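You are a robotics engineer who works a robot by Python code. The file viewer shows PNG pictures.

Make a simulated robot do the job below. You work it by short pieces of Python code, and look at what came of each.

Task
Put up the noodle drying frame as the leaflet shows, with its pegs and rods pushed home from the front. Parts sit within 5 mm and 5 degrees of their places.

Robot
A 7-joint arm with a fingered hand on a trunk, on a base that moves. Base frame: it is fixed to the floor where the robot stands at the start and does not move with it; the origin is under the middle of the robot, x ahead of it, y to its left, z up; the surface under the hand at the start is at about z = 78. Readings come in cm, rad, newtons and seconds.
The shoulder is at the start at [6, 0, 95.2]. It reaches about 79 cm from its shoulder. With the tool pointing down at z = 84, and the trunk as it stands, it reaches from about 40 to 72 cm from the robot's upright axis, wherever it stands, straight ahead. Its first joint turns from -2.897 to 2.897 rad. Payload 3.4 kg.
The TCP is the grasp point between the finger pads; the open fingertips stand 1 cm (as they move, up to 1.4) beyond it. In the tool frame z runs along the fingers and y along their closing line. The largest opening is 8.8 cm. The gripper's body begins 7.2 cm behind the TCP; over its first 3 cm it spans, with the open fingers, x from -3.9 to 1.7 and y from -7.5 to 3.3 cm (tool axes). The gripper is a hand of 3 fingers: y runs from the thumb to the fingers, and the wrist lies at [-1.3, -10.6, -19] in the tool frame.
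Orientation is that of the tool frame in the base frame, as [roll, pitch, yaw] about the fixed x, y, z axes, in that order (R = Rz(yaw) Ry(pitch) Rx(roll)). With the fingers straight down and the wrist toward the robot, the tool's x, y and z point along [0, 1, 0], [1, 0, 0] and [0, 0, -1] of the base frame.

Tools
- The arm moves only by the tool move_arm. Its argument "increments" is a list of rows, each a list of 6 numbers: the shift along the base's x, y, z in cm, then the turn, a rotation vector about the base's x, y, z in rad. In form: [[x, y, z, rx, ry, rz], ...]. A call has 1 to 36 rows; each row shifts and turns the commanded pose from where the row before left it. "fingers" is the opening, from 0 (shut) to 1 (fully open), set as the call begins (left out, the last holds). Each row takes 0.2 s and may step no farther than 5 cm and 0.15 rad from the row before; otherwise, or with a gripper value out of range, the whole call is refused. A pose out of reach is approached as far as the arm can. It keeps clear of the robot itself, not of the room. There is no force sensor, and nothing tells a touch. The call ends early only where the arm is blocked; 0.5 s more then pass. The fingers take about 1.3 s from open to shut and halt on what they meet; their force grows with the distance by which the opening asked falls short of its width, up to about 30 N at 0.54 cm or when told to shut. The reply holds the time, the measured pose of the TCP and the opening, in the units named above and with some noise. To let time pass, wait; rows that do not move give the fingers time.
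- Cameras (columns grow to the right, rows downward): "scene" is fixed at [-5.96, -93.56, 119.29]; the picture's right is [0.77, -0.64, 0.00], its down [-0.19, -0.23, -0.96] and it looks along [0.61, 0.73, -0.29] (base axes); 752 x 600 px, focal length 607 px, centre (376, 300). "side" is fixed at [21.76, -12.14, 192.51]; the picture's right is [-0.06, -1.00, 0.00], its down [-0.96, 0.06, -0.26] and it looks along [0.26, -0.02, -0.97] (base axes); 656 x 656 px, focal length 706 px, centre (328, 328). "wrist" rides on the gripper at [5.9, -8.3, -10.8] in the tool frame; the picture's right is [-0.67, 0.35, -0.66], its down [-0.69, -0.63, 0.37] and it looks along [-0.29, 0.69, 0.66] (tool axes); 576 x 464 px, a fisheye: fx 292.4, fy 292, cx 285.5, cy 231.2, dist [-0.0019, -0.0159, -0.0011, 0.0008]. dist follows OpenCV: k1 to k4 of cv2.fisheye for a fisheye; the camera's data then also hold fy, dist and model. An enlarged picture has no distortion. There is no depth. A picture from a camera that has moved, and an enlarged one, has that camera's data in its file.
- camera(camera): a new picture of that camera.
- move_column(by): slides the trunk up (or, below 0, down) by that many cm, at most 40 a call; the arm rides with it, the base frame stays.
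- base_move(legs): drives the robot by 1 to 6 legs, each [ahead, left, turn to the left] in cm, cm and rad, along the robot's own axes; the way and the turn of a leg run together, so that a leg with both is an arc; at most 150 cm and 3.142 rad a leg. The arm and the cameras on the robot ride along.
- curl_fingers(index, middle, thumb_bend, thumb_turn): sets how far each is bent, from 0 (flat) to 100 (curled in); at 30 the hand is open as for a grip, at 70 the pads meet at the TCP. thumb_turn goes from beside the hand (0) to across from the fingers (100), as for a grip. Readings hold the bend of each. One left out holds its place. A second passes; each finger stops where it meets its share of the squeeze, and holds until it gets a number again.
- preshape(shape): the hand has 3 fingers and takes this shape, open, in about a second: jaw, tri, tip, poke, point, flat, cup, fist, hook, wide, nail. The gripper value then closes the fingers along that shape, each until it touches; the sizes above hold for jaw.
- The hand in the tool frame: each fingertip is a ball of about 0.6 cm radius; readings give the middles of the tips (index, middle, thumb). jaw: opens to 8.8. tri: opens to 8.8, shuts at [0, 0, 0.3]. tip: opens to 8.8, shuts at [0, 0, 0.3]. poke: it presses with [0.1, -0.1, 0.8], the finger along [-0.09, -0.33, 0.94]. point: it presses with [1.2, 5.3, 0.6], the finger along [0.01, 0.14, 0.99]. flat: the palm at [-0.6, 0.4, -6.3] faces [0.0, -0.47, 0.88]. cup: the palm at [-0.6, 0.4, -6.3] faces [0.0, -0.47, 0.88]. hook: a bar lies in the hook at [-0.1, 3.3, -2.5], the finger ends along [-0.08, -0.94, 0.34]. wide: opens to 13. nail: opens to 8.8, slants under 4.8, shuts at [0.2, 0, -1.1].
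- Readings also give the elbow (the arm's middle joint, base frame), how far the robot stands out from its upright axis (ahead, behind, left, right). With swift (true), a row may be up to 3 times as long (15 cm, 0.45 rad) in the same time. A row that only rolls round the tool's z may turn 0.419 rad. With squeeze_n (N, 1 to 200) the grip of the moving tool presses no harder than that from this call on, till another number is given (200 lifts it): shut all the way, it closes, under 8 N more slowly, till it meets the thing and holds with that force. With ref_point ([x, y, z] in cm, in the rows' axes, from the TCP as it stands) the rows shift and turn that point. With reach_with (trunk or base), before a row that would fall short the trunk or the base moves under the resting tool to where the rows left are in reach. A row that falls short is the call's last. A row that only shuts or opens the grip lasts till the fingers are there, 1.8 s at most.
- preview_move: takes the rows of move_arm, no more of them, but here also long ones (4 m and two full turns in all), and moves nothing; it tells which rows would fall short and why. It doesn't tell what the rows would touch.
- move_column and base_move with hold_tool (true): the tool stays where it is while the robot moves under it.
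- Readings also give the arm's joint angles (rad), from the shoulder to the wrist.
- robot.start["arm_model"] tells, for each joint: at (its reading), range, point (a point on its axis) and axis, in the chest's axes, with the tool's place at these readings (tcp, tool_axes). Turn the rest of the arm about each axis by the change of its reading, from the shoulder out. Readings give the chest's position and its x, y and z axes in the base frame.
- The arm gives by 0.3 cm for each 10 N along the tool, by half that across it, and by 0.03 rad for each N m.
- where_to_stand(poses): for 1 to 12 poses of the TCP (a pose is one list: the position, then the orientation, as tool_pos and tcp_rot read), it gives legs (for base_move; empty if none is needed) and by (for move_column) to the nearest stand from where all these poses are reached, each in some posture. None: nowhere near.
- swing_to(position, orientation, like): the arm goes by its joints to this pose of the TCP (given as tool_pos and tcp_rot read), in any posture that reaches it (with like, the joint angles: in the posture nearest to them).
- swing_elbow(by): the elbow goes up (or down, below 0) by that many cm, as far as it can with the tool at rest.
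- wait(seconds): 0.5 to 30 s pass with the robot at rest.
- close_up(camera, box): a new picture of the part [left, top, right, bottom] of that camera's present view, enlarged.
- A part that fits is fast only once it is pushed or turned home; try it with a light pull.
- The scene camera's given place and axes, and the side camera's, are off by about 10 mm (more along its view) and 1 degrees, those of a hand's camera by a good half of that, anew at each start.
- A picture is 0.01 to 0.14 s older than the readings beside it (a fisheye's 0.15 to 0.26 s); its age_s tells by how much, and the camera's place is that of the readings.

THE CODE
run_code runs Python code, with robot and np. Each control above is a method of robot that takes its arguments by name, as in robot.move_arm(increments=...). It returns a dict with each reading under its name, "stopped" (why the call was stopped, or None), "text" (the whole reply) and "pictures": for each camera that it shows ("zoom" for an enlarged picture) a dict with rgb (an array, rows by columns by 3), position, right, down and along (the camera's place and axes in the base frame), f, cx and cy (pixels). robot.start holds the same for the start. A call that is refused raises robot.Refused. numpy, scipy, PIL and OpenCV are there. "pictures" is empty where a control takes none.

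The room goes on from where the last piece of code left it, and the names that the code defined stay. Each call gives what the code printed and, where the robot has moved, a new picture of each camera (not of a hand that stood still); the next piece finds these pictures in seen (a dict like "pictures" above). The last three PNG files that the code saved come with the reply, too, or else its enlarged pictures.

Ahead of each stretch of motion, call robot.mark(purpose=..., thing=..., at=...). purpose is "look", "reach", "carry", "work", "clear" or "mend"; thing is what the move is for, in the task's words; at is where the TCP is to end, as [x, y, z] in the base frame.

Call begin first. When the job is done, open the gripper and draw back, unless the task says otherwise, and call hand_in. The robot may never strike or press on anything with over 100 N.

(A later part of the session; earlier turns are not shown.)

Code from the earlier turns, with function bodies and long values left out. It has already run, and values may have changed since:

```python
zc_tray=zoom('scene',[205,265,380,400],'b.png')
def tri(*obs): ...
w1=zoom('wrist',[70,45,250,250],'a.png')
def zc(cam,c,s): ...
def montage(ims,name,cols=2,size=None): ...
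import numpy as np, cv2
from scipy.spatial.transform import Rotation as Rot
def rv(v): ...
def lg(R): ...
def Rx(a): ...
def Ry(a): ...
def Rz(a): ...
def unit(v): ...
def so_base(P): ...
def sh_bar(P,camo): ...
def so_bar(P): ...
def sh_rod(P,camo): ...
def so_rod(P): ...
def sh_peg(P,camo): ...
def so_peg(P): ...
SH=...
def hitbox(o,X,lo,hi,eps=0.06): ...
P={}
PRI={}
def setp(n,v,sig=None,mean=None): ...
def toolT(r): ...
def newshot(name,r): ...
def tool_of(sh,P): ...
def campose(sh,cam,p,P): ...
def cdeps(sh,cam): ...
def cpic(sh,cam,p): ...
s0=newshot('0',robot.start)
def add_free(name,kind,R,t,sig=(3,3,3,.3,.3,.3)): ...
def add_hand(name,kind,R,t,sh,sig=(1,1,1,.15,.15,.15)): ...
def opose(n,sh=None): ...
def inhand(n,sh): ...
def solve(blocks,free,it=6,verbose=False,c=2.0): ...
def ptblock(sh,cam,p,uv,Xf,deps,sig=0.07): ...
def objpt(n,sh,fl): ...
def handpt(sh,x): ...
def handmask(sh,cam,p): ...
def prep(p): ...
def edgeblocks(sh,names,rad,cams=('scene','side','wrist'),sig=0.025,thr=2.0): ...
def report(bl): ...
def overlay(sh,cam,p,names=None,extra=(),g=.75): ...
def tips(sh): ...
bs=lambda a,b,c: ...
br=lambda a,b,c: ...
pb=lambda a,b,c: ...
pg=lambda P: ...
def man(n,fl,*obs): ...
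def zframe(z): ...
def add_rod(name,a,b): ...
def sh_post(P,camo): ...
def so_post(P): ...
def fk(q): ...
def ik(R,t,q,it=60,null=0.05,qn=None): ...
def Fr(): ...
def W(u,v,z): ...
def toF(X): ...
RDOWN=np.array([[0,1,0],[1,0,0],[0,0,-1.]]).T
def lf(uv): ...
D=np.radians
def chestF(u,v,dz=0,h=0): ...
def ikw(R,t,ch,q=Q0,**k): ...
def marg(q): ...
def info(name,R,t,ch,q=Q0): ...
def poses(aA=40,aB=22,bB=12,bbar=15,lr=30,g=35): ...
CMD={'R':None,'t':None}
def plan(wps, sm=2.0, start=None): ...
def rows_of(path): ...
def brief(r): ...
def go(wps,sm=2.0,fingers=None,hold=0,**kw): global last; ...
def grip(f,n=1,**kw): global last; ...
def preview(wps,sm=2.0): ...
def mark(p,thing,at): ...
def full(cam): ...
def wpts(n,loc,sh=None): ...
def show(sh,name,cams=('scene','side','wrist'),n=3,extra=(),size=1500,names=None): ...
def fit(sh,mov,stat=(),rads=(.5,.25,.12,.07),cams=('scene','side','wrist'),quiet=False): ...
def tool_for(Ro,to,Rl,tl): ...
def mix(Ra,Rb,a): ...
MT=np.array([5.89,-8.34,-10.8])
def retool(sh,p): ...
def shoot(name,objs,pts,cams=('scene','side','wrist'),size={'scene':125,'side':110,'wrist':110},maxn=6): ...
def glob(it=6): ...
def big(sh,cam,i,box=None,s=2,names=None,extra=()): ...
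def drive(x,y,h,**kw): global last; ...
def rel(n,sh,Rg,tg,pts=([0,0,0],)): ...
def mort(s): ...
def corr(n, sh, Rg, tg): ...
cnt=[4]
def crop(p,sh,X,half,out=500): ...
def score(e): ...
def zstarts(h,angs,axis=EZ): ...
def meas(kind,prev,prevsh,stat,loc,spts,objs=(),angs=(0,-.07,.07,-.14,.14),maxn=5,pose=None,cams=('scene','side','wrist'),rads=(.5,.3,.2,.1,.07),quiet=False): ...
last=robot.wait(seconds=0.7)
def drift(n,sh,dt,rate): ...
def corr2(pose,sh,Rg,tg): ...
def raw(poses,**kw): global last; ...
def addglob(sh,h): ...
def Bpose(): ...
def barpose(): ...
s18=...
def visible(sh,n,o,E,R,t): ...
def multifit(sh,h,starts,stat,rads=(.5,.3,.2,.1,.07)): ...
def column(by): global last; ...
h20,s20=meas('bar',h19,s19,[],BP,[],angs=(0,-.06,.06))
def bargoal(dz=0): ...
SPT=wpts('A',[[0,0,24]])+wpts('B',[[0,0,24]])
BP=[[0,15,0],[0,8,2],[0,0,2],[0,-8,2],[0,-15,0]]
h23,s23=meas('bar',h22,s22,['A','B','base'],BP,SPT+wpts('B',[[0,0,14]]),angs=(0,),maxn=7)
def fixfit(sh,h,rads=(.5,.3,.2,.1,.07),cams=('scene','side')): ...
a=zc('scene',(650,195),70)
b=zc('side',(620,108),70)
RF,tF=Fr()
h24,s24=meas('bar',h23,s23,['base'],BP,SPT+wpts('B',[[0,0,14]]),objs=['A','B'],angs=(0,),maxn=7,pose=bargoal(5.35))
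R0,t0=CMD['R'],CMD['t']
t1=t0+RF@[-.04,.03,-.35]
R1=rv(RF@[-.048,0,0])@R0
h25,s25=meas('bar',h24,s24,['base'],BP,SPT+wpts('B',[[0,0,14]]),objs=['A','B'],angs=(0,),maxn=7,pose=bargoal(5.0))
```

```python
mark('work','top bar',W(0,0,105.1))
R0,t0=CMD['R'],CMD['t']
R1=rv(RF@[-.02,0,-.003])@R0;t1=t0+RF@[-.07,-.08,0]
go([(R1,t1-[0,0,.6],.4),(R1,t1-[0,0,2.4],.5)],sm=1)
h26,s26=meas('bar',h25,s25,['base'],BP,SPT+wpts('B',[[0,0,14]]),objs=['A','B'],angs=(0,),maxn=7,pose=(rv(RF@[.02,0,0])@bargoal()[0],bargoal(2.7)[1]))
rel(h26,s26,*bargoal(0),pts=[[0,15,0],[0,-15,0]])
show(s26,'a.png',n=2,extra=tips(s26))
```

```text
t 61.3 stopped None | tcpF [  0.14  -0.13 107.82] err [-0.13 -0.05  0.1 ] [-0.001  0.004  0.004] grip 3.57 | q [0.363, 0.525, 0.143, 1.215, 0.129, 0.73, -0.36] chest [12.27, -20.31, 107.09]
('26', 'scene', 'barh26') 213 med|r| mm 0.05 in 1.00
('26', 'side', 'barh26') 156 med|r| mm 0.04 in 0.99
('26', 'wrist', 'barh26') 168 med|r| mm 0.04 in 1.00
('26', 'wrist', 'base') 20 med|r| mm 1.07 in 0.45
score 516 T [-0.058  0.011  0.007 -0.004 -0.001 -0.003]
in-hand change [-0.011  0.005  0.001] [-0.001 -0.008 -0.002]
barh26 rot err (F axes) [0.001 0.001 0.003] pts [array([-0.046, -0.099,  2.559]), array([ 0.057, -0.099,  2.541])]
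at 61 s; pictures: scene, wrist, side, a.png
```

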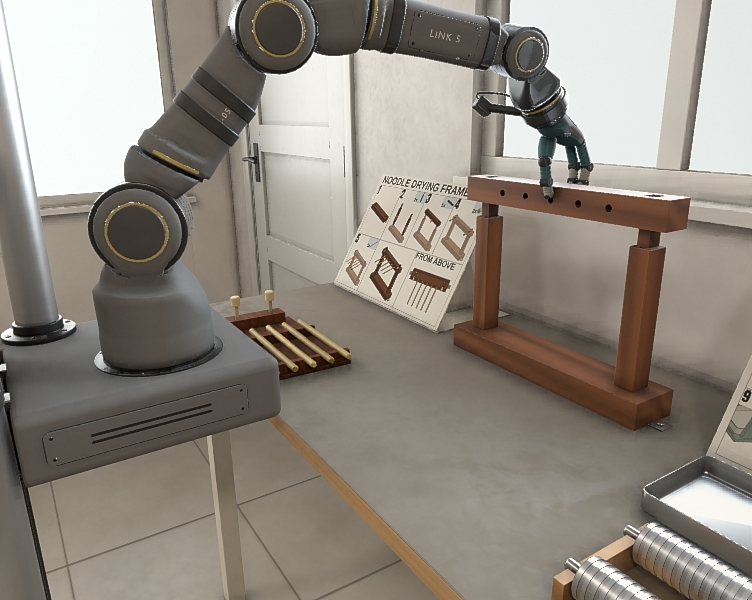

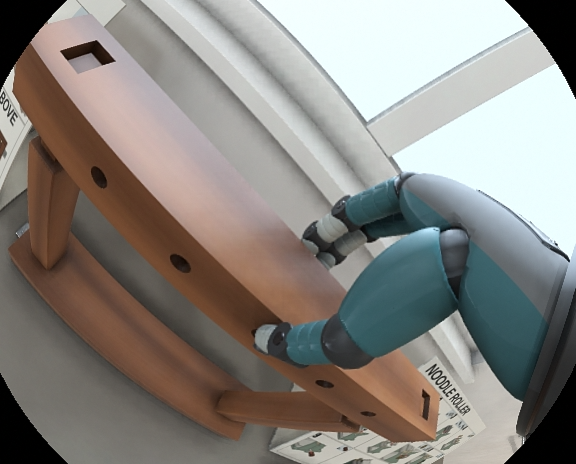

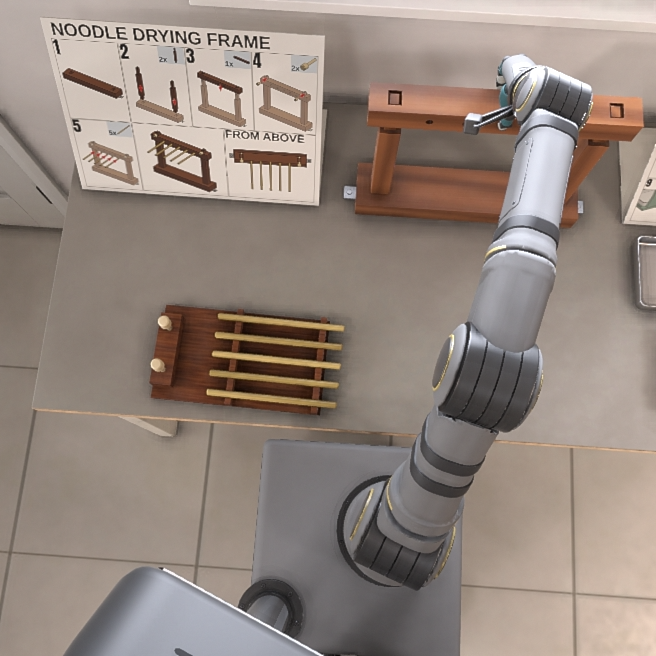

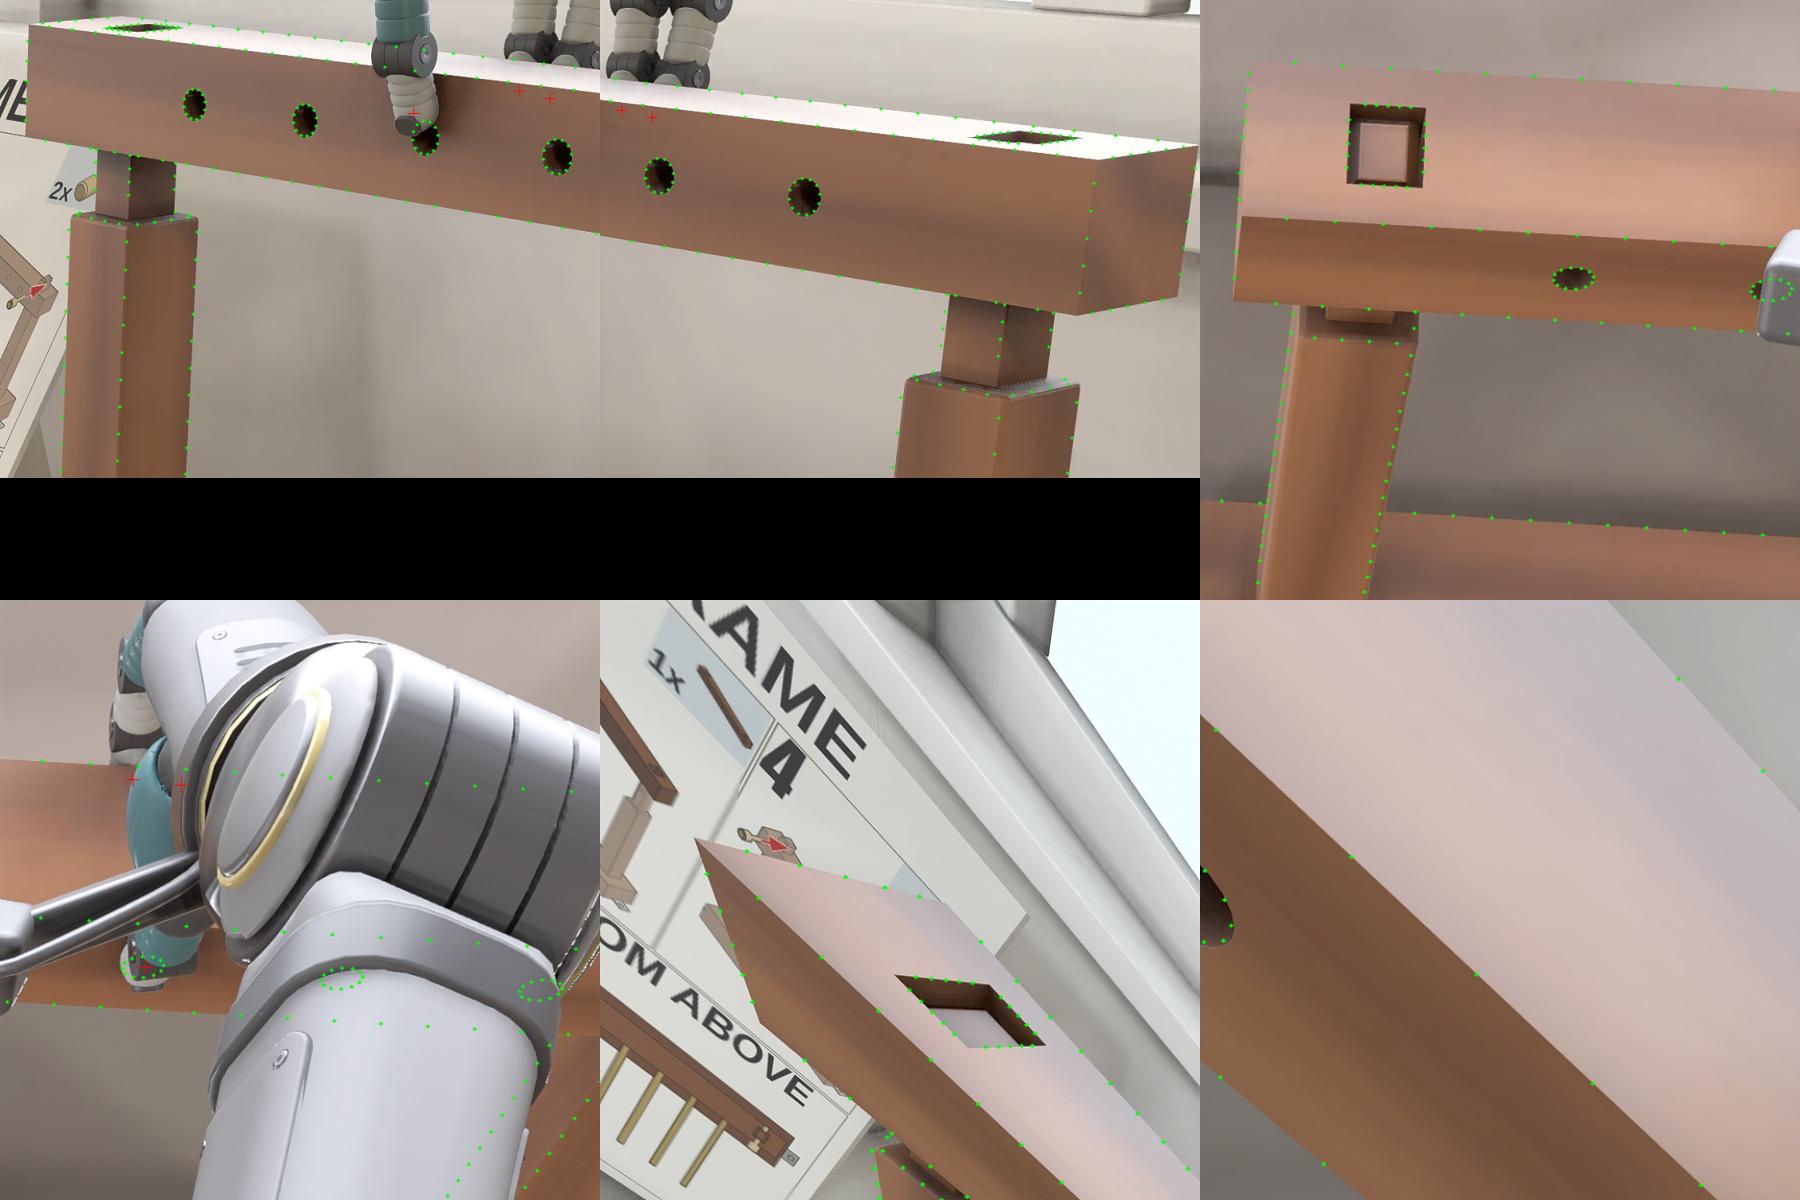

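```python
R0,t0=CMD['R'],CMD['t'];t1=t0+RF@[0,.07,0]
go([(R0,t1-[0,0,2.55+.4],.6)],sm=1.5,hold=1)
h27,s27=meas('bar',h26,s26,['base'],BP,SPT+wpts('B',[[0,0,14]]),objs=['A','B'],angs=(0,),maxn=7,pose=bargoal(0.05))
rel(h27,s27,*bargoal(0),pts=[[0,15,0],[0,-15,0]])
show(s27,'a.png',n=2,extra=tips(s27))
```

```text
t 63.0 stopped None | tcpF [  0.14   0.   105.17] err [-0.12  0.01  0.4 ] [-0.003 -0.     0.003] grip 3.58 | q [0.37, 0.536, 0.15, 1.286, 0.138, 0.646, -0.377] chest [12.22, -20.28, 107.11]
('27', 'scene', 'barh27') 187 med|r| mm 0.05 in 0.99
('27', 'side', 'barh27') 139 med|r| mm 0.07 in 0.99
('27', 'wrist', 'barh27') 130 med|r| mm 0.04 in 0.99
('27', 'wrist', 'base') 16 med|r| mm 0.03 in 1.00
score 439 T [ 0.055  0.027 -0.013 -0.     0.001 -0.001]
in-hand change [-0.02   0.001 -0.024] [ 0.001 -0.005  0.002]
barh27 rot err (F axes) [-0.    -0.     0.002] pts [array([-0.037, -0.056, -0.006]), array([ 0.036, -0.056, -0.   ])]
at 63 s; pictures: scene, wrist, side, a.png
```

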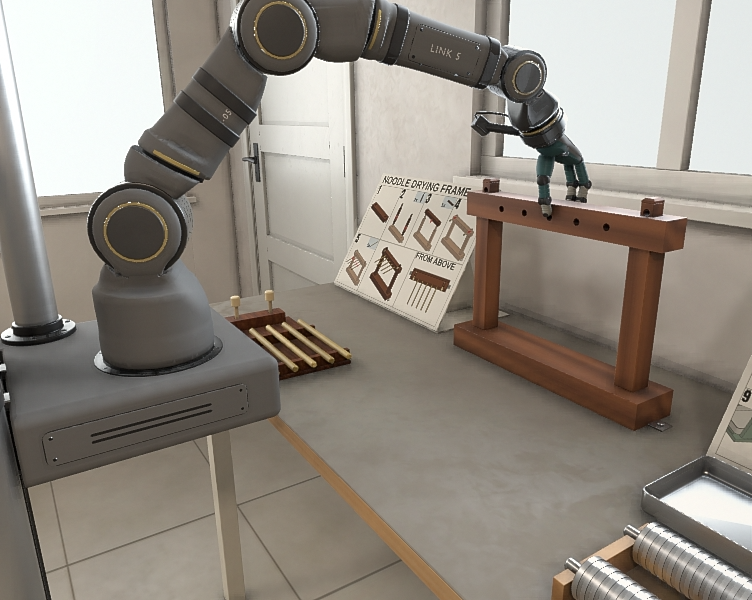

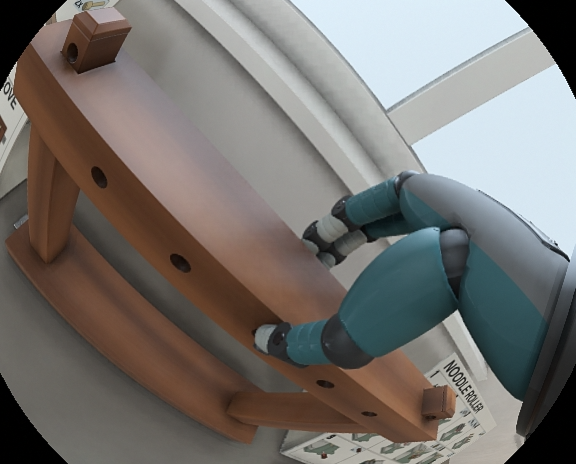

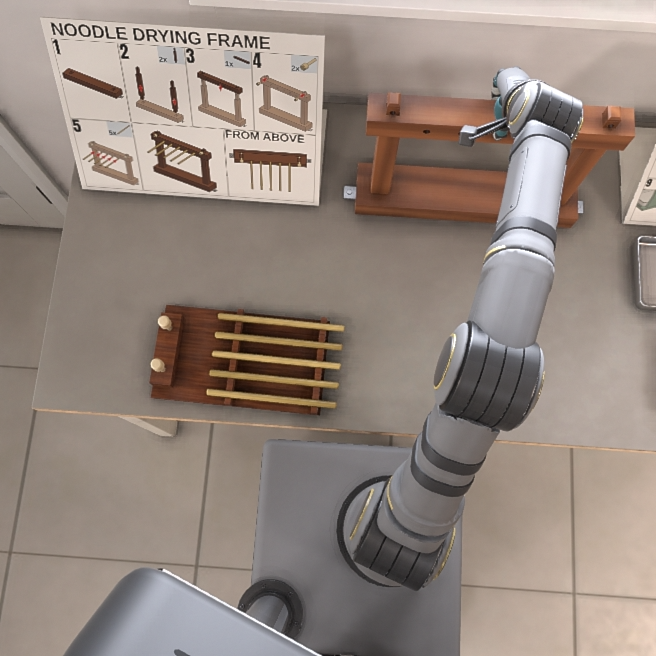

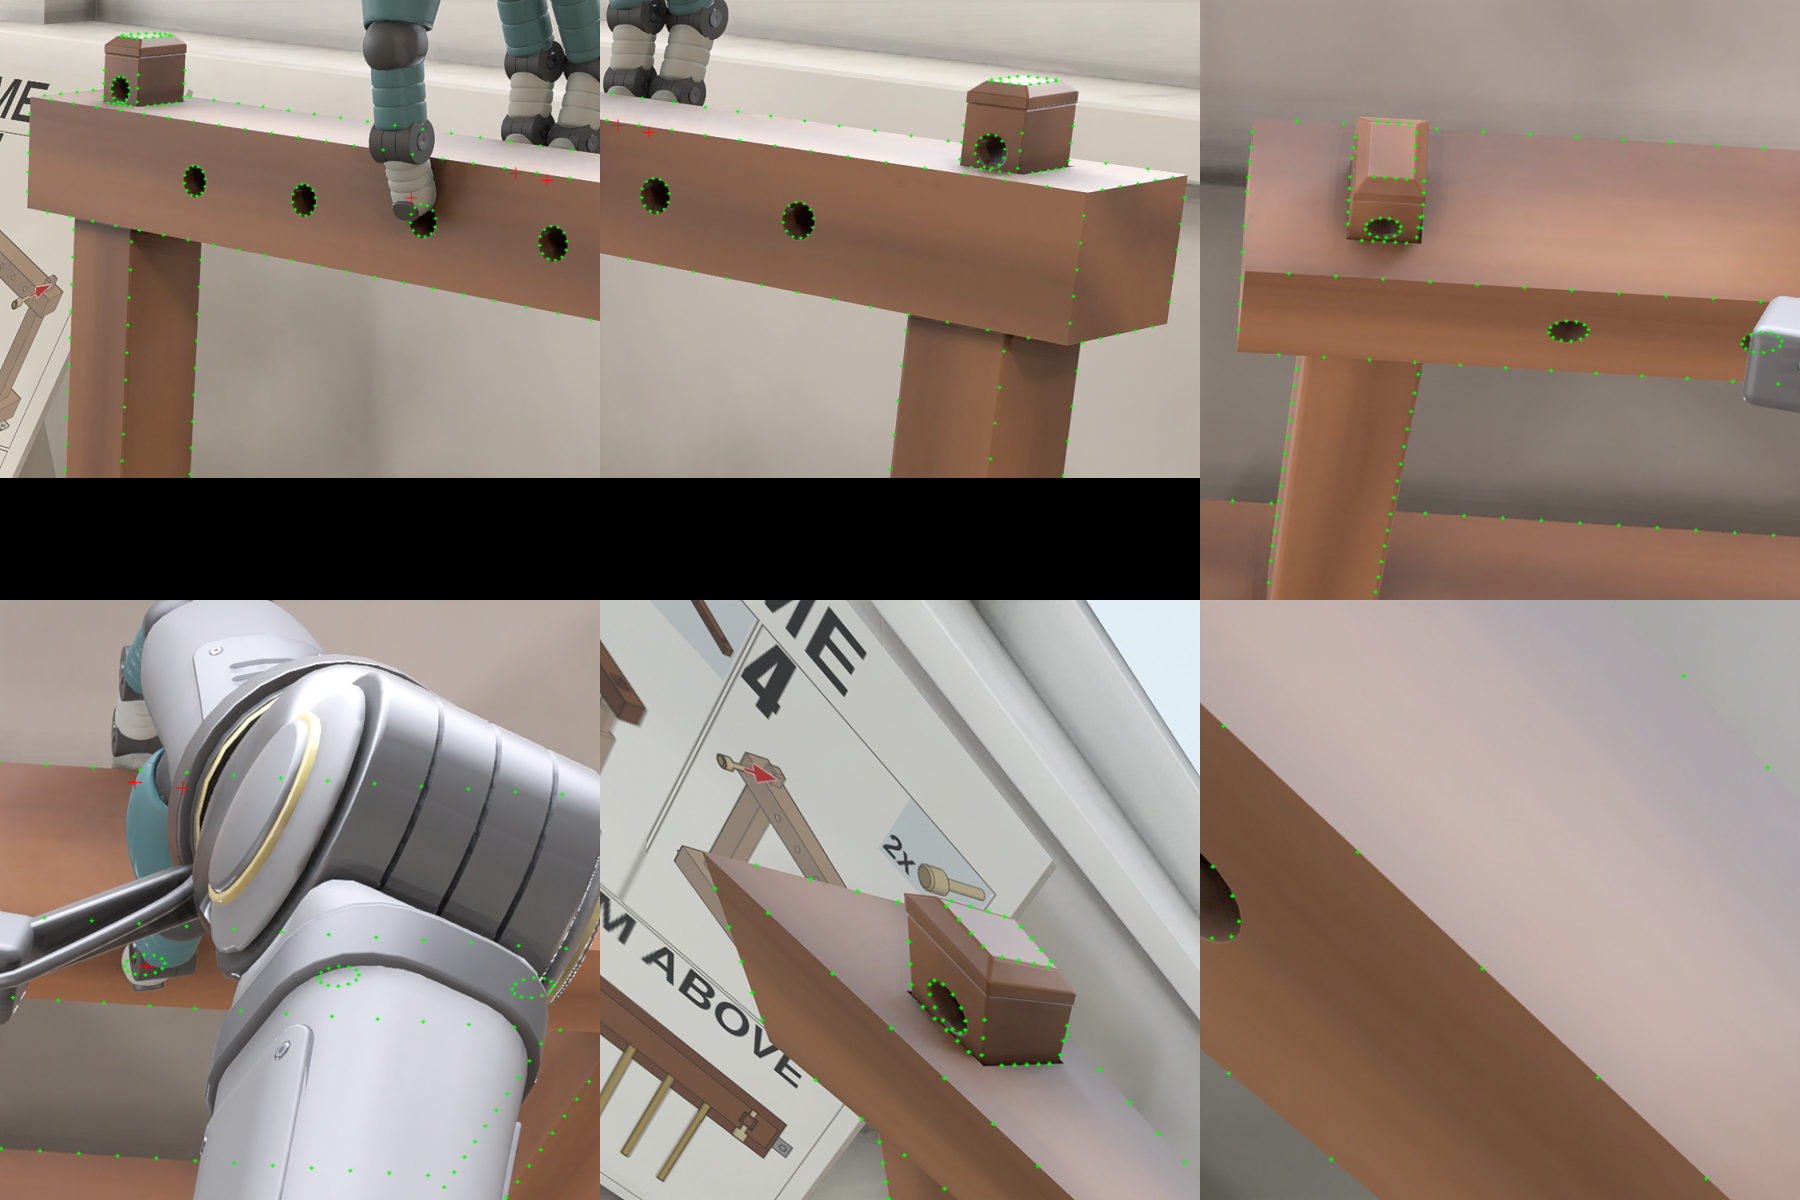

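```python
add_free('bar','bar',*opose(h27,s27))
SH['blk']=(lambda P,c:np.zeros((0,13)),lambda P:[([-6.5,-1.3,-2.4],[6.5,1.3,0])],[])
cs=cpic(s0,'scene',s0['tiles']['scene'][5])
hp=[tri((cpic(s0,'scene',zc_tray),a),(cpic(s0,'wrist',w1),b))[0] for a,b in(((136,240),(72,390)),((283,214),(211,355)))];print([toF(x) for x in hp])
add_free('holder','blk',Fr()[0],(hp[0]+hp[1])/2+[0,0,.1])
for s in(s0,s18,s20):
    s['objs']['holder']=();s['objs']['peg1_0']=();s['objs']['peg2_0']=()
s18['objs']['peg1_0']=('scene','side');s18['objs']['peg2_0']=('scene','side','wrist');s20['objs']['peg2_0']=('side',);s20['objs']['peg1_0']=('side',)
for rad in(.25,.15,.1,.06):
    e=sum([edgeblocks(s,['peg1_0','peg2_0'],rad) for s in(s0,s18,s20)],[]);C=solve(e,['peg1_0','peg2_0','dpeg'],c=rad/.04)
report(e)
for n in C: print(n,P[n],C[n],toF(P[n][:3]))
montage([overlay(s0,'scene',s0['tiles']['scene'][5]),overlay(s20,'wrist',s20['tiles']['wrist'][-2]),overlay(s18,'wrist',s18['tiles']['wrist'][-1]),overlay(s0,'wrist',s0['tiles']['wrist'][3])],'a.png')
RF,tF=Fr();ch=(Rz(last['robot x, y, heading'][2]),np.array(last['chest position']));q=np.array(last['joint angles'])
Rr=lambda l:Ry(-D(l))@Rz(-np.pi/2)@RDOWN
for psi in(0,-30,-60,-90):
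    for n in('peg1_0','peg2_0'): qq=info('pick%d'%psi,RF@Rz(D(psi))@RDOWN,P[n][:3]+[0,0,1.2],ch,q)
for v in(-15,15): info('place',RF@Rr(90),W(-4,v,106.5),ch,q)
```

```text
[array([-34.6  ,  48.554,  80.696]), array([-27.546,  48.278,  80.659])]
('0', 'scene', 'peg1_0') 48 med|r| mm 0.08 in 0.98
('0', 'scene', 'peg2_0') 48 med|r| mm 0.05 in 0.98
('0', 'side', 'peg1_0') 32 med|r| mm 0.06 in 1.00
('0', 'side', 'peg2_0') 29 med|r| mm 0.09 in 0.93
('0', 'wrist', 'peg1_0') 43 med|r| mm 0.05 in 0.95
('0', 'wrist', 'peg2_0') 40 med|r| mm 0.05 in 0.95
('18', 'wrist', 'peg1_0') 29 med|r| mm 0.07 in 0.97
('20', 'scene', 'peg1_0') 47 med|r| mm 0.09 in 0.98
('20', 'scene', 'peg2_0') 48 med|r| mm 0.06 in 0.98
('20', 'wrist', 'peg1_0') 27 med|r| mm 0.35 in 0.96
peg1_0 [51.936 11.881 83.338 -0.002  0.002  0.   ] [0.007 0.008 0.021 0.006 0.006 0.001] [-27.526  48.358  83.338]
peg2_0 [45.018 13.001 83.354  0.003 -0.     0.   ] [0.014 0.019 0.026 0.012 0.009 0.001] [-34.53   48.586  83.354]
dpeg [0.902 1.835 0.401 4.497] [0.004 0.024 0.004 0.6  ] [-76.861  31.885   0.401]
pick0      e 0.00 d 40.4 marg 1.14 [-1.34  0.67 -0.3   1.83 -0.86  0.53  1.86] wrist [-38.  47. 104.] elb [-52.  29. 126.]
pick0      e 0.00 d 37.9 marg 0.81 [-1.09  0.59  0.19  1.95 -1.19  0.78  2.19] wrist [-45.  47. 104.] elb [-49.  27. 127.]
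pick-30    e 0.00 d 45.6 marg 0.97 [-1.34  0.82 -0.28  1.55 -0.56  0.94  2.03] wrist [-37.  53. 104.] elb [-51.  32. 123.]
pick-30    e 0.00 d 43.3 marg 0.74 [-1.34  0.73 -0.08  1.68 -0.69  1.02  2.26] wrist [-44.  53. 104.] elb [-52.  31. 124.]
pick-60    e 0.00 d 51.0 marg 0.70 [-1.37  1.04 -0.45  1.2  -0.17  1.31  2.18] wrist [-34.  57. 104.] elb [-51.  35. 118.]
pick-60    e 0.00 d 48.5 marg 0.66 [-1.49  0.93 -0.37  1.38 -0.2   1.3   2.34] wrist [-41.  57. 104.] elb [-54.  34. 120.]
pick-90    e 0.00 d 55.3 marg 0.31 [-1.28  1.27 -0.59  0.8   0.19  1.7   2.46] wrist [-29.  59. 104.] elb [-47.  35. 112.]
pick-90    e 0.00 d 52.3 marg 0.40 [-1.5   1.14 -0.63  1.1   0.25  1.6   2.53] wrist [-36.  59. 104.] elb [-53.  36. 116.]
place      e 0.00 d 37.3 marg 0.80 [ 1.5   1.26  1.35  1.98  0.03 -1.09  0.36] wrist [-23.  -4. 105.] elb [-52. -13. 114.]
place      e 0.00 d 36.7 marg 0.49 [ 0.21  0.62  0.69  2.01  0.92 -1.52  0.85] wrist [-23.  26. 105.] elb [-39.  10. 127.]
at 63 s; pictures: a.png
```

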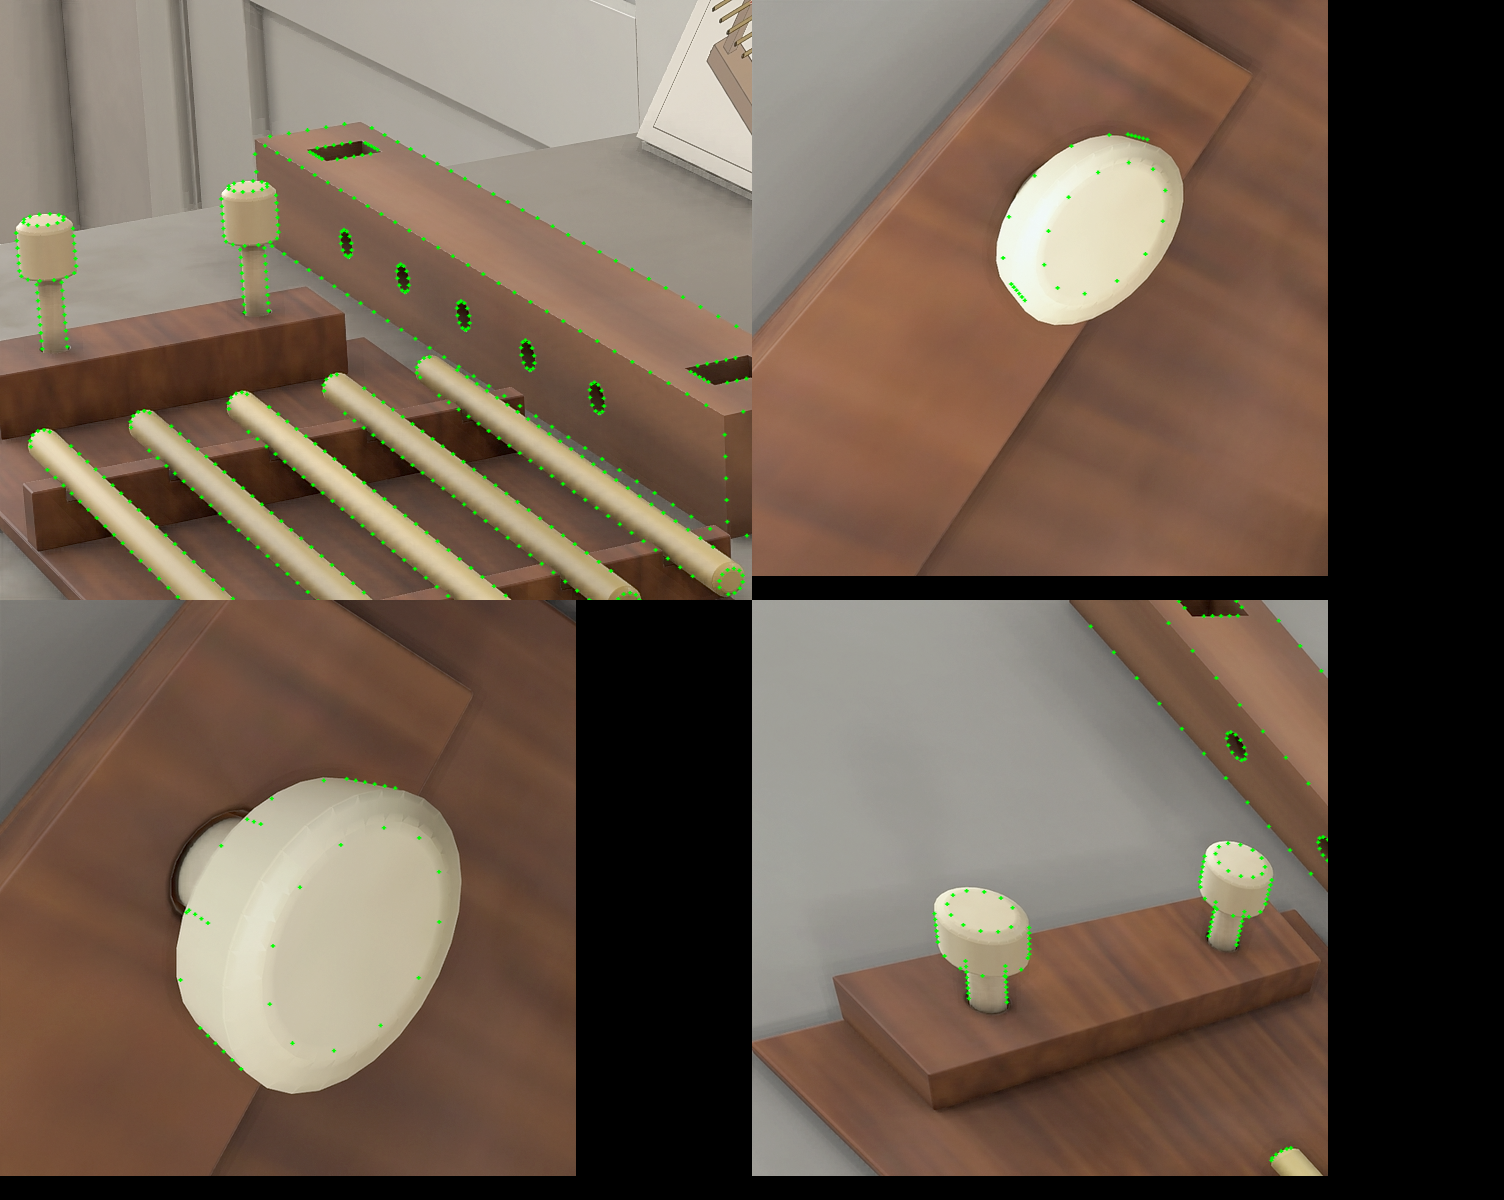

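```python
def chest(): 
    return (Rz(last['robot x, y, heading'][2]),np.array(last['chest position']))
def track(wps,q,start,ch=None,null=0.02):
    ch=ch or chest();path=plan(wps,2,start);Q=[np.array(q)];err=0
    for R,t in path[1:]:
        q,e=ikw(R,t,ch,Q[-1],it=12,null=null);Q.append(q);err=max(err,e)
    Q=np.array(Q);return Q,err,np.abs(np.diff(Q,axis=0)).max(),min(marg(x) for x in Q),len(path)
q0=np.array(last['joint angles']);res=[]
for psi in(0,-30,-60,-90):
    Rp=RF@Rz(D(psi))@RDOWN;tp=P['peg1_0'][:3]+[0,0,1.2]
    Q,e,st,m,n=track([(CMD['R'],CMD['t']+[0,0,5],2),(mix(CMD['R'],Rp,.3),W(-12,10,111),4),(Rp,tp+[0,0,8],4.5),(Rp,tp,2)],q0,(CMD['R'],CMD['t']));print(psi,'to pick',round(e,2),round(st,2),round(m,2),Q[-1].round(2))
    for rho in(-20,0,30,60,90):
        o=[]
        for v in(-15,15):
            Rq=RF@Rx(D(rho))@Rr(90)
            Q2,e,st,m,n=track([(Rp,tp+[0,0,6],2),(Rq,W(-10,v,107.5),4,.13),(Rq,W(-3,v,106.5),2)],Q[-1],(Rp,tp))
            o.append('v%d e%.1f step%.2f marg%.2f n%d %s'%(v,e,st,m,n,Q2[-1].round(1)))
        print('   rho',rho,'wristz %.0f'%((Rq@[-1.3,-10.6,-19])[2]),*o)
```

```text
0 to pick 0.0 0.28 0.89 [-0.54  0.77  0.66  1.83 -1.49  0.95  2.12]
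   rho -20 wristz -5 v-15 e52.5 step0.86 marg0.00 n27 [ 1.5  1.5  1.4  2.  -2.9  1.1  3. ] v15 e15.6 step0.45 marg0.00 n25 [ 0.7  1.3  1.2  2.  -2.9  1.9  3. ]
   rho 0 wristz -1 v-15 e29.7 step0.93 marg0.00 n27 [-1.6 -1.5 -1.6  2.  -2.9  1.1  3. ] v15 e17.1 step0.55 marg0.00 n26 [ 0.7  1.5  1.5  2.  -2.9  1.9  3. ]
   rho 30 wristz 4 v-15 e20.9 step0.74 marg0.00 n29 [-1.7 -1.5 -1.4  1.9 -2.7  1.1  3. ] v15 e27.3 step0.93 marg0.00 n29 [ 0.7  1.9  1.8  2.  -2.9  1.9  3. ]
   rho 60 wristz 9 v-15 e17.7 step0.78 marg0.00 n31 [-1.7 -1.5 -1.3  1.8 -2.2  1.1  3. ] v15 e54.4 step0.16 marg0.00 n31 [-0.2  0.2 -0.1  2.1 -1.8  0.5  3. ]
   rho 90 wristz 11 v-15 e5.0 step1.07 marg0.00 n34 [-1.7 -0.8 -1.9  1.6 -0.5  0.3  2.8] v15 e67.5 step0.93 marg0.00 n34 [-2.7 -1.5 -1.   2.2 -2.9  2.   3. ]
-30 to pick 0.0 0.27 0.69 [-0.75  0.87  0.51  1.55 -1.15  1.22  2.31]
   rho -20 wristz -5 v-15 e46.8 step1.02 marg0.00 n27 [ 1.5  1.5  1.4  2.  -2.9  1.1  3. ] v15 e22.2 step0.57 marg0.00 n23 [ 0.7  1.3  1.2  2.  -2.9  1.9  3. ]
   rho 0 wristz -1 v-15 e57.3 step1.33 marg0.00 n27 [ 1.5  1.7  1.6  2.  -2.9  1.1  3. ] v15 e35.5 step0.90 marg0.00 n24 [ 0.7  1.5  1.5  2.  -2.9  1.9  3. ]
   rho 30 wristz 4 v-15 e22.3 step0.92 marg0.00 n27 [-1.7 -1.5 -1.4  1.9 -2.7  1.1  3. ] v15 e46.4 step0.20 marg0.00 n26 [ 0.1  0.3  0.5  2.1 -1.9  1.   3. ]
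   rho 60 wristz 9 v-15 e20.3 step0.79 marg0.00 n29 [-1.7 -1.5 -1.3  1.8 -2.2  1.1  3. ] v15 e54.5 step0.12 marg0.00 n29 [-0.3  0.2 -0.1  2.1 -1.8  0.5  3. ]
   rho 90 wristz 11 v-15 e0.0 step0.25 marg0.24 n31 [-1.9 -0.6 -2.3  1.6  0.4  0.3  2.1] v15 e13.4 step0.62 marg0.00 n31 [ 2.2 -0.2  2.3  2.   0.7  0.1  2.6]
-60 to pick 0.0 0.29 0.42 [-0.91  1.01  0.32  1.2  -0.79  1.47  2.49]
   rho -20 wristz -5 v-15 e46.1 step0.89 marg0.00 n27 [ 1.5  1.5  1.4  2.  -2.9  1.1  3. ] v15 e33.2 step0.68 marg0.00 n22 [ 0.7  1.3  1.2  2.  -2.9  1.9  3. ]
   rho 0 wristz -1 v-15 e55.8 step1.24 marg0.00 n27 [ 1.5  1.7  1.6  2.  -2.9  1.1  3. ] v15 e41.2 step0.40 marg0.00 n23 [ 0.2  0.6  0.6  2.  -2.2  1.5  3. ]
   rho 30 wristz 4 v-15 e25.7 step0.90 marg0.00 n27 [-1.7 -1.5 -1.4  1.9 -2.7  1.1  3. ] v15 e16.0 step0.63 marg0.00 n24 [-1.5  1.2 -1.5  2.   0.6  0.2  2.7]
   rho 60 wristz 9 v-15 e15.1 step0.70 marg0.00 n27 [ 0.9  0.4  0.4  1.8 -0.4 -0.1  2.7] v15 e49.8 step0.80 marg0.00 n26 [-2.6 -1.5 -1.1  2.  -2.9  2.   3. ]
   rho 90 wristz 11 v-15 e0.0 step0.35 marg0.25 n29 [-0.1  0.6 -1.   1.6  1.6  0.9  1.5] v15 e19.1 step0.80 marg0.00 n29 [ 2.2 -0.2  2.3  2.   0.7  0.1  2.6]
-90 to pick 0.0 0.32 0.17 [-0.98  1.2   0.12  0.8  -0.42  1.72  2.7 ]
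   rho -20 wristz -5 v-15 e47.3 step1.02 marg0.00 n27 [ 1.5  1.5  1.4  2.  -2.9  1.1  3. ] v15 e3.8 step0.37 marg0.00 n22 [-1.5  2.  -1.6  2.   0.4  0.2  2.8]
   rho 0 wristz -1 v-15 e24.0 step0.91 marg0.00 n27 [-1.6 -1.5 -1.6  2.  -2.9  1.1  3. ] v15 e3.1 step0.41 marg0.00 n22 [-1.5  1.7 -1.6  2.   0.5  0.2  2.8]
   rho 30 wristz 4 v-15 e26.4 step0.98 marg0.00 n27 [-1.7 -1.5 -1.4  1.9 -2.7  1.1  3. ] v15 e2.8 step0.40 marg0.00 n23 [-1.5  1.2 -1.5  2.   0.6  0.2  2.7]
   rho 60 wristz 9 v-15 e5.4 step1.03 marg0.00 n27 [-2.2 -0.4 -2.6  1.8  0.1 -0.   2.1] v15 e2.7 step0.36 marg0.00 n24 [-1.4  0.8 -1.4  2.   0.7  0.1  2.7]
   rho 90 wristz 11 v-15 e0.0 step0.62 marg0.11 n27 [-0.1  0.7 -1.   1.6  1.6  0.9  1.5] v15 e3.8 step0.42 marg0.00 n26 [-0.9  0.2 -0.8  2.   0.8  0.1  2.5]
at 63 s; pictures: none, as the robot has not moved
```

```python
def fkw(q,ch=None):
    ch=ch or chest();R,t,ax,pt=fk(q);return ch[0]@R,ch[0]@t+ch[1],pt@ch[0].T+ch[1]
def flip(q): 
    q=np.array(q);q[4]+=np.pi*(1 if q[4]<0 else -1);q[5]*=-1;q[6]+=np.pi*(1 if q[6]<0 else -1);return q
ch=chest();qa,e=ikw(CMD['R'],CMD['t']+[0,0,5],ch,q0,null=0)
for psi in(-30,-60):
    Rp=RF@Rz(D(psi))@RDOWN;tp=P['peg1_0'][:3]+[0,0,1.2]
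    qb,e=ikw(Rp,tp+[0,0,5],ch,flip([-0.75,0.87,0.51,1.55,-1.15,1.22,2.31]),null=0);print(psi,qb.round(2),e)
    for a in np.linspace(0,1,9):
        R,t,pt=fkw(qa+a*(qb-qa));print('  ',toF(t).round(0),(RF.T@R[:,2]).round(2),'elb',toF(pt[3]).round(0))
    for rho in(-20,0,20,45):
        o=[]
        for v in(-15,15):
            Rq=RF@Rx(D(rho))@Rr(90)
            Q2,e,st,m,n=track([(Rp,tp+[0,0,6],2),(Rq,W(-10,v,107.5),4,.13),(Rq,W(-3,v,106.5),2)],qb,(Rp,tp+[0,0,5]))
            o.append('v%d e%.1f step%.2f marg%.2f n%d %s'%(v,e,st,m,n,Q2[-1].round(1)))
        print('   rho',rho,*o)
```

```text
-30 [-0.72  0.76  0.55  1.56  2.06 -1.28 -0.91] 5.523092614644249e-09
   [  0.   0. 110.] [ 0.05 -0.03 -1.  ] elb [-42.   6. 128.]
   [  5.  12. 110.] [ 0.25  0.17 -0.95] elb [-41.   8. 128.]
   [  7.  23. 111.] [ 0.38  0.35 -0.86] elb [-40.  11. 127.]
   [  7.  32. 111.] [ 0.45  0.46 -0.77] elb [-39.  13. 127.]
   [  5.  39. 109.] [ 0.48  0.5  -0.72] elb [-39.  16. 126.]
   [  1.  45. 105.] [ 0.46  0.47 -0.75] elb [-39.  18. 126.]
   [-6. 48. 99.] [ 0.37  0.38 -0.84] elb [-40.  21. 125.]
   [-16.  49.  94.] [ 0.21  0.23 -0.95] elb [-41.  24. 125.]
   [-28.  48.  90.] [ 0.  0. -1.] elb [-43.  26. 124.]
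   rho -20 v-15 e11.6 step0.20 marg0.72 n25 [ 0.3  0.7 -0.2  1.9  0.2 -1.2  1.3] v15 e0.0 step0.15 marg0.47 n21 [-0.4  0.6 -0.   2.   1.  -1.4  0.8]
   rho 0 v-15 e9.8 step0.20 marg0.72 n25 [ 0.3  0.6 -0.2  1.9  0.3 -0.9  1.5] v15 e0.0 step0.15 marg0.66 n22 [-0.3  0.5  0.   2.   1.1 -1.3  1. ]
   rho 20 v-15 e7.3 step0.21 marg0.72 n25 [ 0.2  0.5 -0.2  1.9  0.3 -0.6  1.8] v15 e0.0 step0.15 marg0.72 n23 [-0.3  0.4  0.1  2.   1.3 -1.1  1.1]
   rho 45 v-15 e3.2 step0.31 marg0.34 n25 [ 0.2  0.4 -0.3  1.9 -0.2 -0.3  2.6] v15 e0.0 step0.14 marg0.72 n25 [-0.2  0.3  0.2  2.   1.4 -0.8  1.3]
-60 [-0.8   0.94  0.5   1.21  2.26 -1.59 -0.66] 4.421046842587904e-09
   [  0.   0. 110.] [ 0.05 -0.03 -1.  ] elb [-42.   6. 128.]
   [  7.  12. 112.] [ 0.31  0.2  -0.93] elb [-40.   8. 127.]
   [ 10.  23. 114.] [ 0.47  0.4  -0.79] elb [-39.  11. 126.]
   [ 11.  31. 114.] [ 0.57  0.5  -0.65] elb [-38.  14. 125.]
   [  9.  37. 112.] [ 0.62  0.52 -0.59] elb [-38.  17. 124.]
   [  5.  42. 107.] [ 0.62  0.46 -0.64] elb [-38.  20. 123.]
   [ -3.  46. 100.] [ 0.52  0.36 -0.77] elb [-39.  23. 122.]
   [-14.  48.  94.] [ 0.3   0.21 -0.93] elb [-40.  26. 121.]
   [-28.  48.  90.] [ 0.  0. -1.] elb [-42.  29. 120.]
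   rho -20 v-15 e4.5 step0.22 marg0.41 n25 [ 0.3  0.7 -0.2  1.9  0.2 -1.2  1.3] v15 e0.0 step0.16 marg0.41 n20 [-0.5  0.6 -0.1  2.   1.  -1.4  0.9]
   rho 0 v-15 e2.5 step0.22 marg0.41 n25 [ 0.3  0.6 -0.2  1.9  0.3 -0.9  1.5] v15 e0.0 step0.16 marg0.41 n20 [-0.4  0.5 -0.   2.   1.1 -1.3  1. ]
   rho 20 v-15 e0.0 step0.24 marg0.41 n25 [ 0.3  0.5 -0.2  1.9  0.3 -0.6  1.7] v15 e0.0 step0.16 marg0.41 n21 [-0.3  0.4  0.1  2.   1.3 -1.1  1.1]
   rho 45 v-15 e0.0 step0.45 marg0.41 n25 [ 0.3  0.4 -0.2  1.9 -0.1 -0.2  2.5] v15 e0.0 step0.15 marg0.41 n23 [-0.2  0.3  0.1  2.   1.4 -0.8  1.3]
at 63 s; pictures: none, as the robot has not moved
```

```python
R0,t0=CMD['R'],CMD['t']
wps_clear=[(R0,t0+[0,0,4.2],2),(R0,W(-12,6,110.5),3.5)]
Q,e,st,m,n=track(wps_clear,q0,(R0,t0));qa=Q[-1]
def pegpick(n,psi=-45):
    R=Fr()[0]@Rz(D(psi))@RDOWN;return R,opose(n)[1]+[0,0,1.25]+R@[.15,.2,0]
Rp,tp=pegpick('peg1_0')
qb,e=ikw(Rp,tp+[0,0,4],ch,[-0.76,0.85,0.52,1.4,2.15,-1.4,-0.8],null=0);print(qa.round(2),qb.round(2),e)
for a in np.linspace(0,1,11):
    R,t,pt=fkw(qa+a*(qb-qa));print('  ',toF(t).round(0),(RF.T@R[:,2]).round(2),'cam',toF(t+R@MT).round(0),'elb',toF(pt[3]).round(0))
Rq=RF@Rr(90)
for via in([-14,18,104],[-12,14,106]):
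    Q2,e,st,m,n=track([(Rp,tp+[0,0,5],2),(mix(Rp,Rq,.65),W(*via),4,.13),(Rq,W(-10,-13,107),4,.13),(Rq,W(-3,-15,106.5),2)],qb,(Rp,tp));print(via,e,st,m,n,Q2[-1].round(2),'max q4',Q2[:,3].max())
```

```text
[ 0.37 -0.02  0.18  1.84  0.19  0.64 -0.33] [-0.77  0.87  0.51  1.39  2.16 -1.43 -0.78] 3.1397122120034004e-08
   [-12.   6. 110.] [ 0.05 -0.03 -1.  ] cam [-21.  12. 121.] elb [-54.  11. 133.]
   [ -6.  14. 112.] [ 0.23  0.12 -0.97] cam [-18.  18. 121.] elb [-52.  11. 133.]
   [ -3.  21. 113.] [ 0.36  0.26 -0.9 ] cam [-15.  24. 121.] elb [-49.  11. 132.]
   [ -0.  28. 113.] [ 0.45  0.37 -0.81] cam [-13.  29. 120.] elb [-47.  12. 132.]
   [  1.  33. 113.] [ 0.5   0.44 -0.74] cam [-12.  35. 120.] elb [-45.  13. 131.]
   [  0.  37. 111.] [ 0.53  0.45 -0.71] cam [-12.  40. 118.] elb [-44.  15. 130.]
   [ -1.  41. 108.] [ 0.53  0.43 -0.73] cam [-13.  45. 116.] elb [-42.  17. 128.]
   [ -5.  44. 103.] [ 0.48  0.38 -0.79] cam [-15.  49. 113.] elb [-42.  20. 127.]
   [-11.  47.  98.] [ 0.37  0.29 -0.88] cam [-18.  53. 109.] elb [-41.  22. 125.]
   [-18.  48.  93.] [ 0.21  0.16 -0.96] cam [-23.  56. 104.] elb [-42.  25. 124.]
   [-27.  48.  89.] [ 0.  0. -1.] cam [-29.  58.  99.] elb [-42.  28. 122.]
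[-14, 18, 104] 4.7646360992464015e-14 0.172423007552595 0.5802728975406297 27 [ 0.24  0.55 -0.22  1.94  0.29 -0.9   1.51] max q4 2.5110380888029815
[-12, 14, 106] 5.499230218702102e-14 0.19407867157212044 0.5802728975406297 27 [ 0.26  0.55 -0.19  1.94  0.28 -0.91  1.49] max q4 2.4642290934279965
at 63 s; pictures: none, as the robot has not moved
```

```python
def eul(R): return [float(x) for x in Rot.from_matrix(R).as_euler('xyz')]
def swing(R,t,like):
    global last
    last=robot.swing_to(position=[float(x) for x in t],orientation=eul(R),like=[float(x) for x in like]);CMD['R'],CMD['t']=R,np.array(t);brief(last)
mark('clear','top bar',W(-14,8,112))
raw([(R0,t0+[0,0,.2]),(R0,t0+[0,0,.4]),(R0,t0+[0,0,.4])],fingers=.6)
go([(R0,t0+[0,0,4.5],2),(R0,W(-14,8,112),3.8)])
mark('reach','far peg',tp)
swing(Rp,tp+[0,0,3.5],qb);print(last['text'])
cnt[0]=28
s28=shoot('28',['base','A','B','bar','peg1_0','peg2_0','holder']+['rod%d_0'%k for k in range(5)],wpts('peg1_0',[[0,0,0]])+wpts('peg2_0',[[0,0,0]])+wpts('bar',[[0,15,4],[0,0,2],[0,-15,4]])+wpts('rod0_0',[[0,0,-9],[0,0,0],[0,0,9]])+wpts('rod3_0',[[0,0,-9],[0,0,0]]),maxn=6)
def locate(sh,stat):
    n='T'+sh['name'];pri=PRI[n];PRI[n]=(np.zeros(6),np.array([.15]*3+[.004]*3))
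    for rad in(.3,.2,.1,.06): es=edgeblocks(sh,stat,rad,cams=('wrist',));solve(es,[n],c=rad/.04)
    PRI[n]=pri;report(es);sh['es']=es;R,t=tool_of(sh,P);off=sh['cmd'][1]-t;print('T',P[n],'cmd-tool',off.round(3),lg(sh['cmd'][0]@R.T).round(4));return off
off=locate(s28,['peg1_0','peg2_0']+['rod%d_0'%k for k in range(5)])
for n in('A','B','bar'):
    for rad in(.15,.08): e=edgeblocks(s28,[n],rad,cams=('scene','side'));solve(e,[n],c=rad/.04)
    report(e)
rel('bar',s28,*bargoal(0),pts=[[0,15,0],[0,-15,0]]);rel('A',s28,*mort(-1),pts=[[0,0,0],[0,0,24.5]]);rel('B',s28,*mort(1),pts=[[0,0,0],[0,0,24.5]])
show(s28,'a.png',n=3,extra=tips(s28))
```

```text
t 64.2 stopped None | tcpF [  0.08  -0.14 105.33] err [-0.2  -0.12  0.16] [-0.004  0.001  0.001] grip 5.36 | q [0.372, 0.534, 0.15, 1.285, 0.138, 0.653, -0.377] chest [12.23, -20.3, 107.09]
t 67.3 stopped None | tcpF [-14.29   8.06 112.15] err [-0.28  0.09  0.15] [-0.001  0.002  0.001] grip 5.35 | q [0.33, -0.117, 0.175, 1.89, 0.166, 0.677, -0.267] chest [11.98, -20.3, 107.21]
t 70.9 stopped None | tcpF [-27.33  48.28  88.03] err [-0.06 -0.03 -0.06] [-0.002 -0.    -0.004] grip 5.37 | q [-0.75, 0.892, 0.539, 1.381, 2.129, -1.435, -0.771] chest [12.16, -20.22, 107.3]
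time_s: 70.9
tool_pos: [52.12, 11.78, 88.03]
tcp_rot: [3.14, 0.001, 0.654]
grip_width: 5.37
shape: jaw
bend: [46.0, 46.0, 45.0, 100.0]
fingertips: [[0.55, 3.22, 0.35], [-0.96, 3.31, 0.41], [0.03, -3.35, 0.38]]
joint angles: [-0.75, 0.892, 0.539, 1.381, 2.129, -1.435, -0.771]
elbow: [34.87, -6.57, 121.17]
trunk travel left (down, up): [-54.5, 4.5]
robot x, y, heading: [11.88, -20.49, -0.125]
stands out: [40.1, 26.4, 50.3, 27.7]
chest position: [12.16, -20.22, 107.3]
chest axes: [[0.9922, -0.1247, 0.0004], [0.1247, 0.9922, -0.0014], [-0.0002, 0.0014, 1.0]]
('28', 'wrist', 'peg1_0') 39 med|r| mm 0.05 in 0.92
('28', 'wrist', 'peg2_0') 37 med|r| mm 0.08 in 1.00
('28', 'wrist', 'rod0_0') 38 med|r| mm 0.05 in 1.00
('28', 'wrist', 'rod1_0') 25 med|r| mm 0.08 in 1.00
('28', 'wrist', 'rod3_0') 19 med|r| mm 0.12 in 1.00
('28', 'wrist', 'rod4_0') 64 med|r| mm 0.05 in 0.98
T [-0.089 -0.131 -0.027  0.     0.    -0.006] cmd-tool [0.031 0.088 0.076] [ 0.002 -0.002  0.007]
('28', 'scene', 'A') 42 med|r| mm 0.08 in 1.00
('28', 'side', 'A') 58 med|r| mm 0.08 in 0.93
('28', 'scene', 'B') 52 med|r| mm 0.14 in 0.92
('28', 'side', 'B') 45 med|r| mm 0.21 in 1.00
('28', 'scene', 'bar') 192 med|r| mm 0.05 in 1.00
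('28', 'side', 'bar') 186 med|r| mm 0.05 in 1.00
bar rot err (F axes) [-0.    -0.001  0.002] pts [array([-0.023, -0.052, -0.005]), array([ 0.031, -0.052, -0.   ])]
A rot err (F axes) [ 0.001  0.001 -0.013] pts [array([0.019, 0.013, 0.058]), array([ 0.054, -0.015,  0.058])]
B rot err (F axes) [ 0.001 -0.001  0.016] pts [array([0.028, 0.029, 0.043]), array([0.008, 0.001, 0.043])]
at 71 s; pictures: scene, wrist, side, a.png
```

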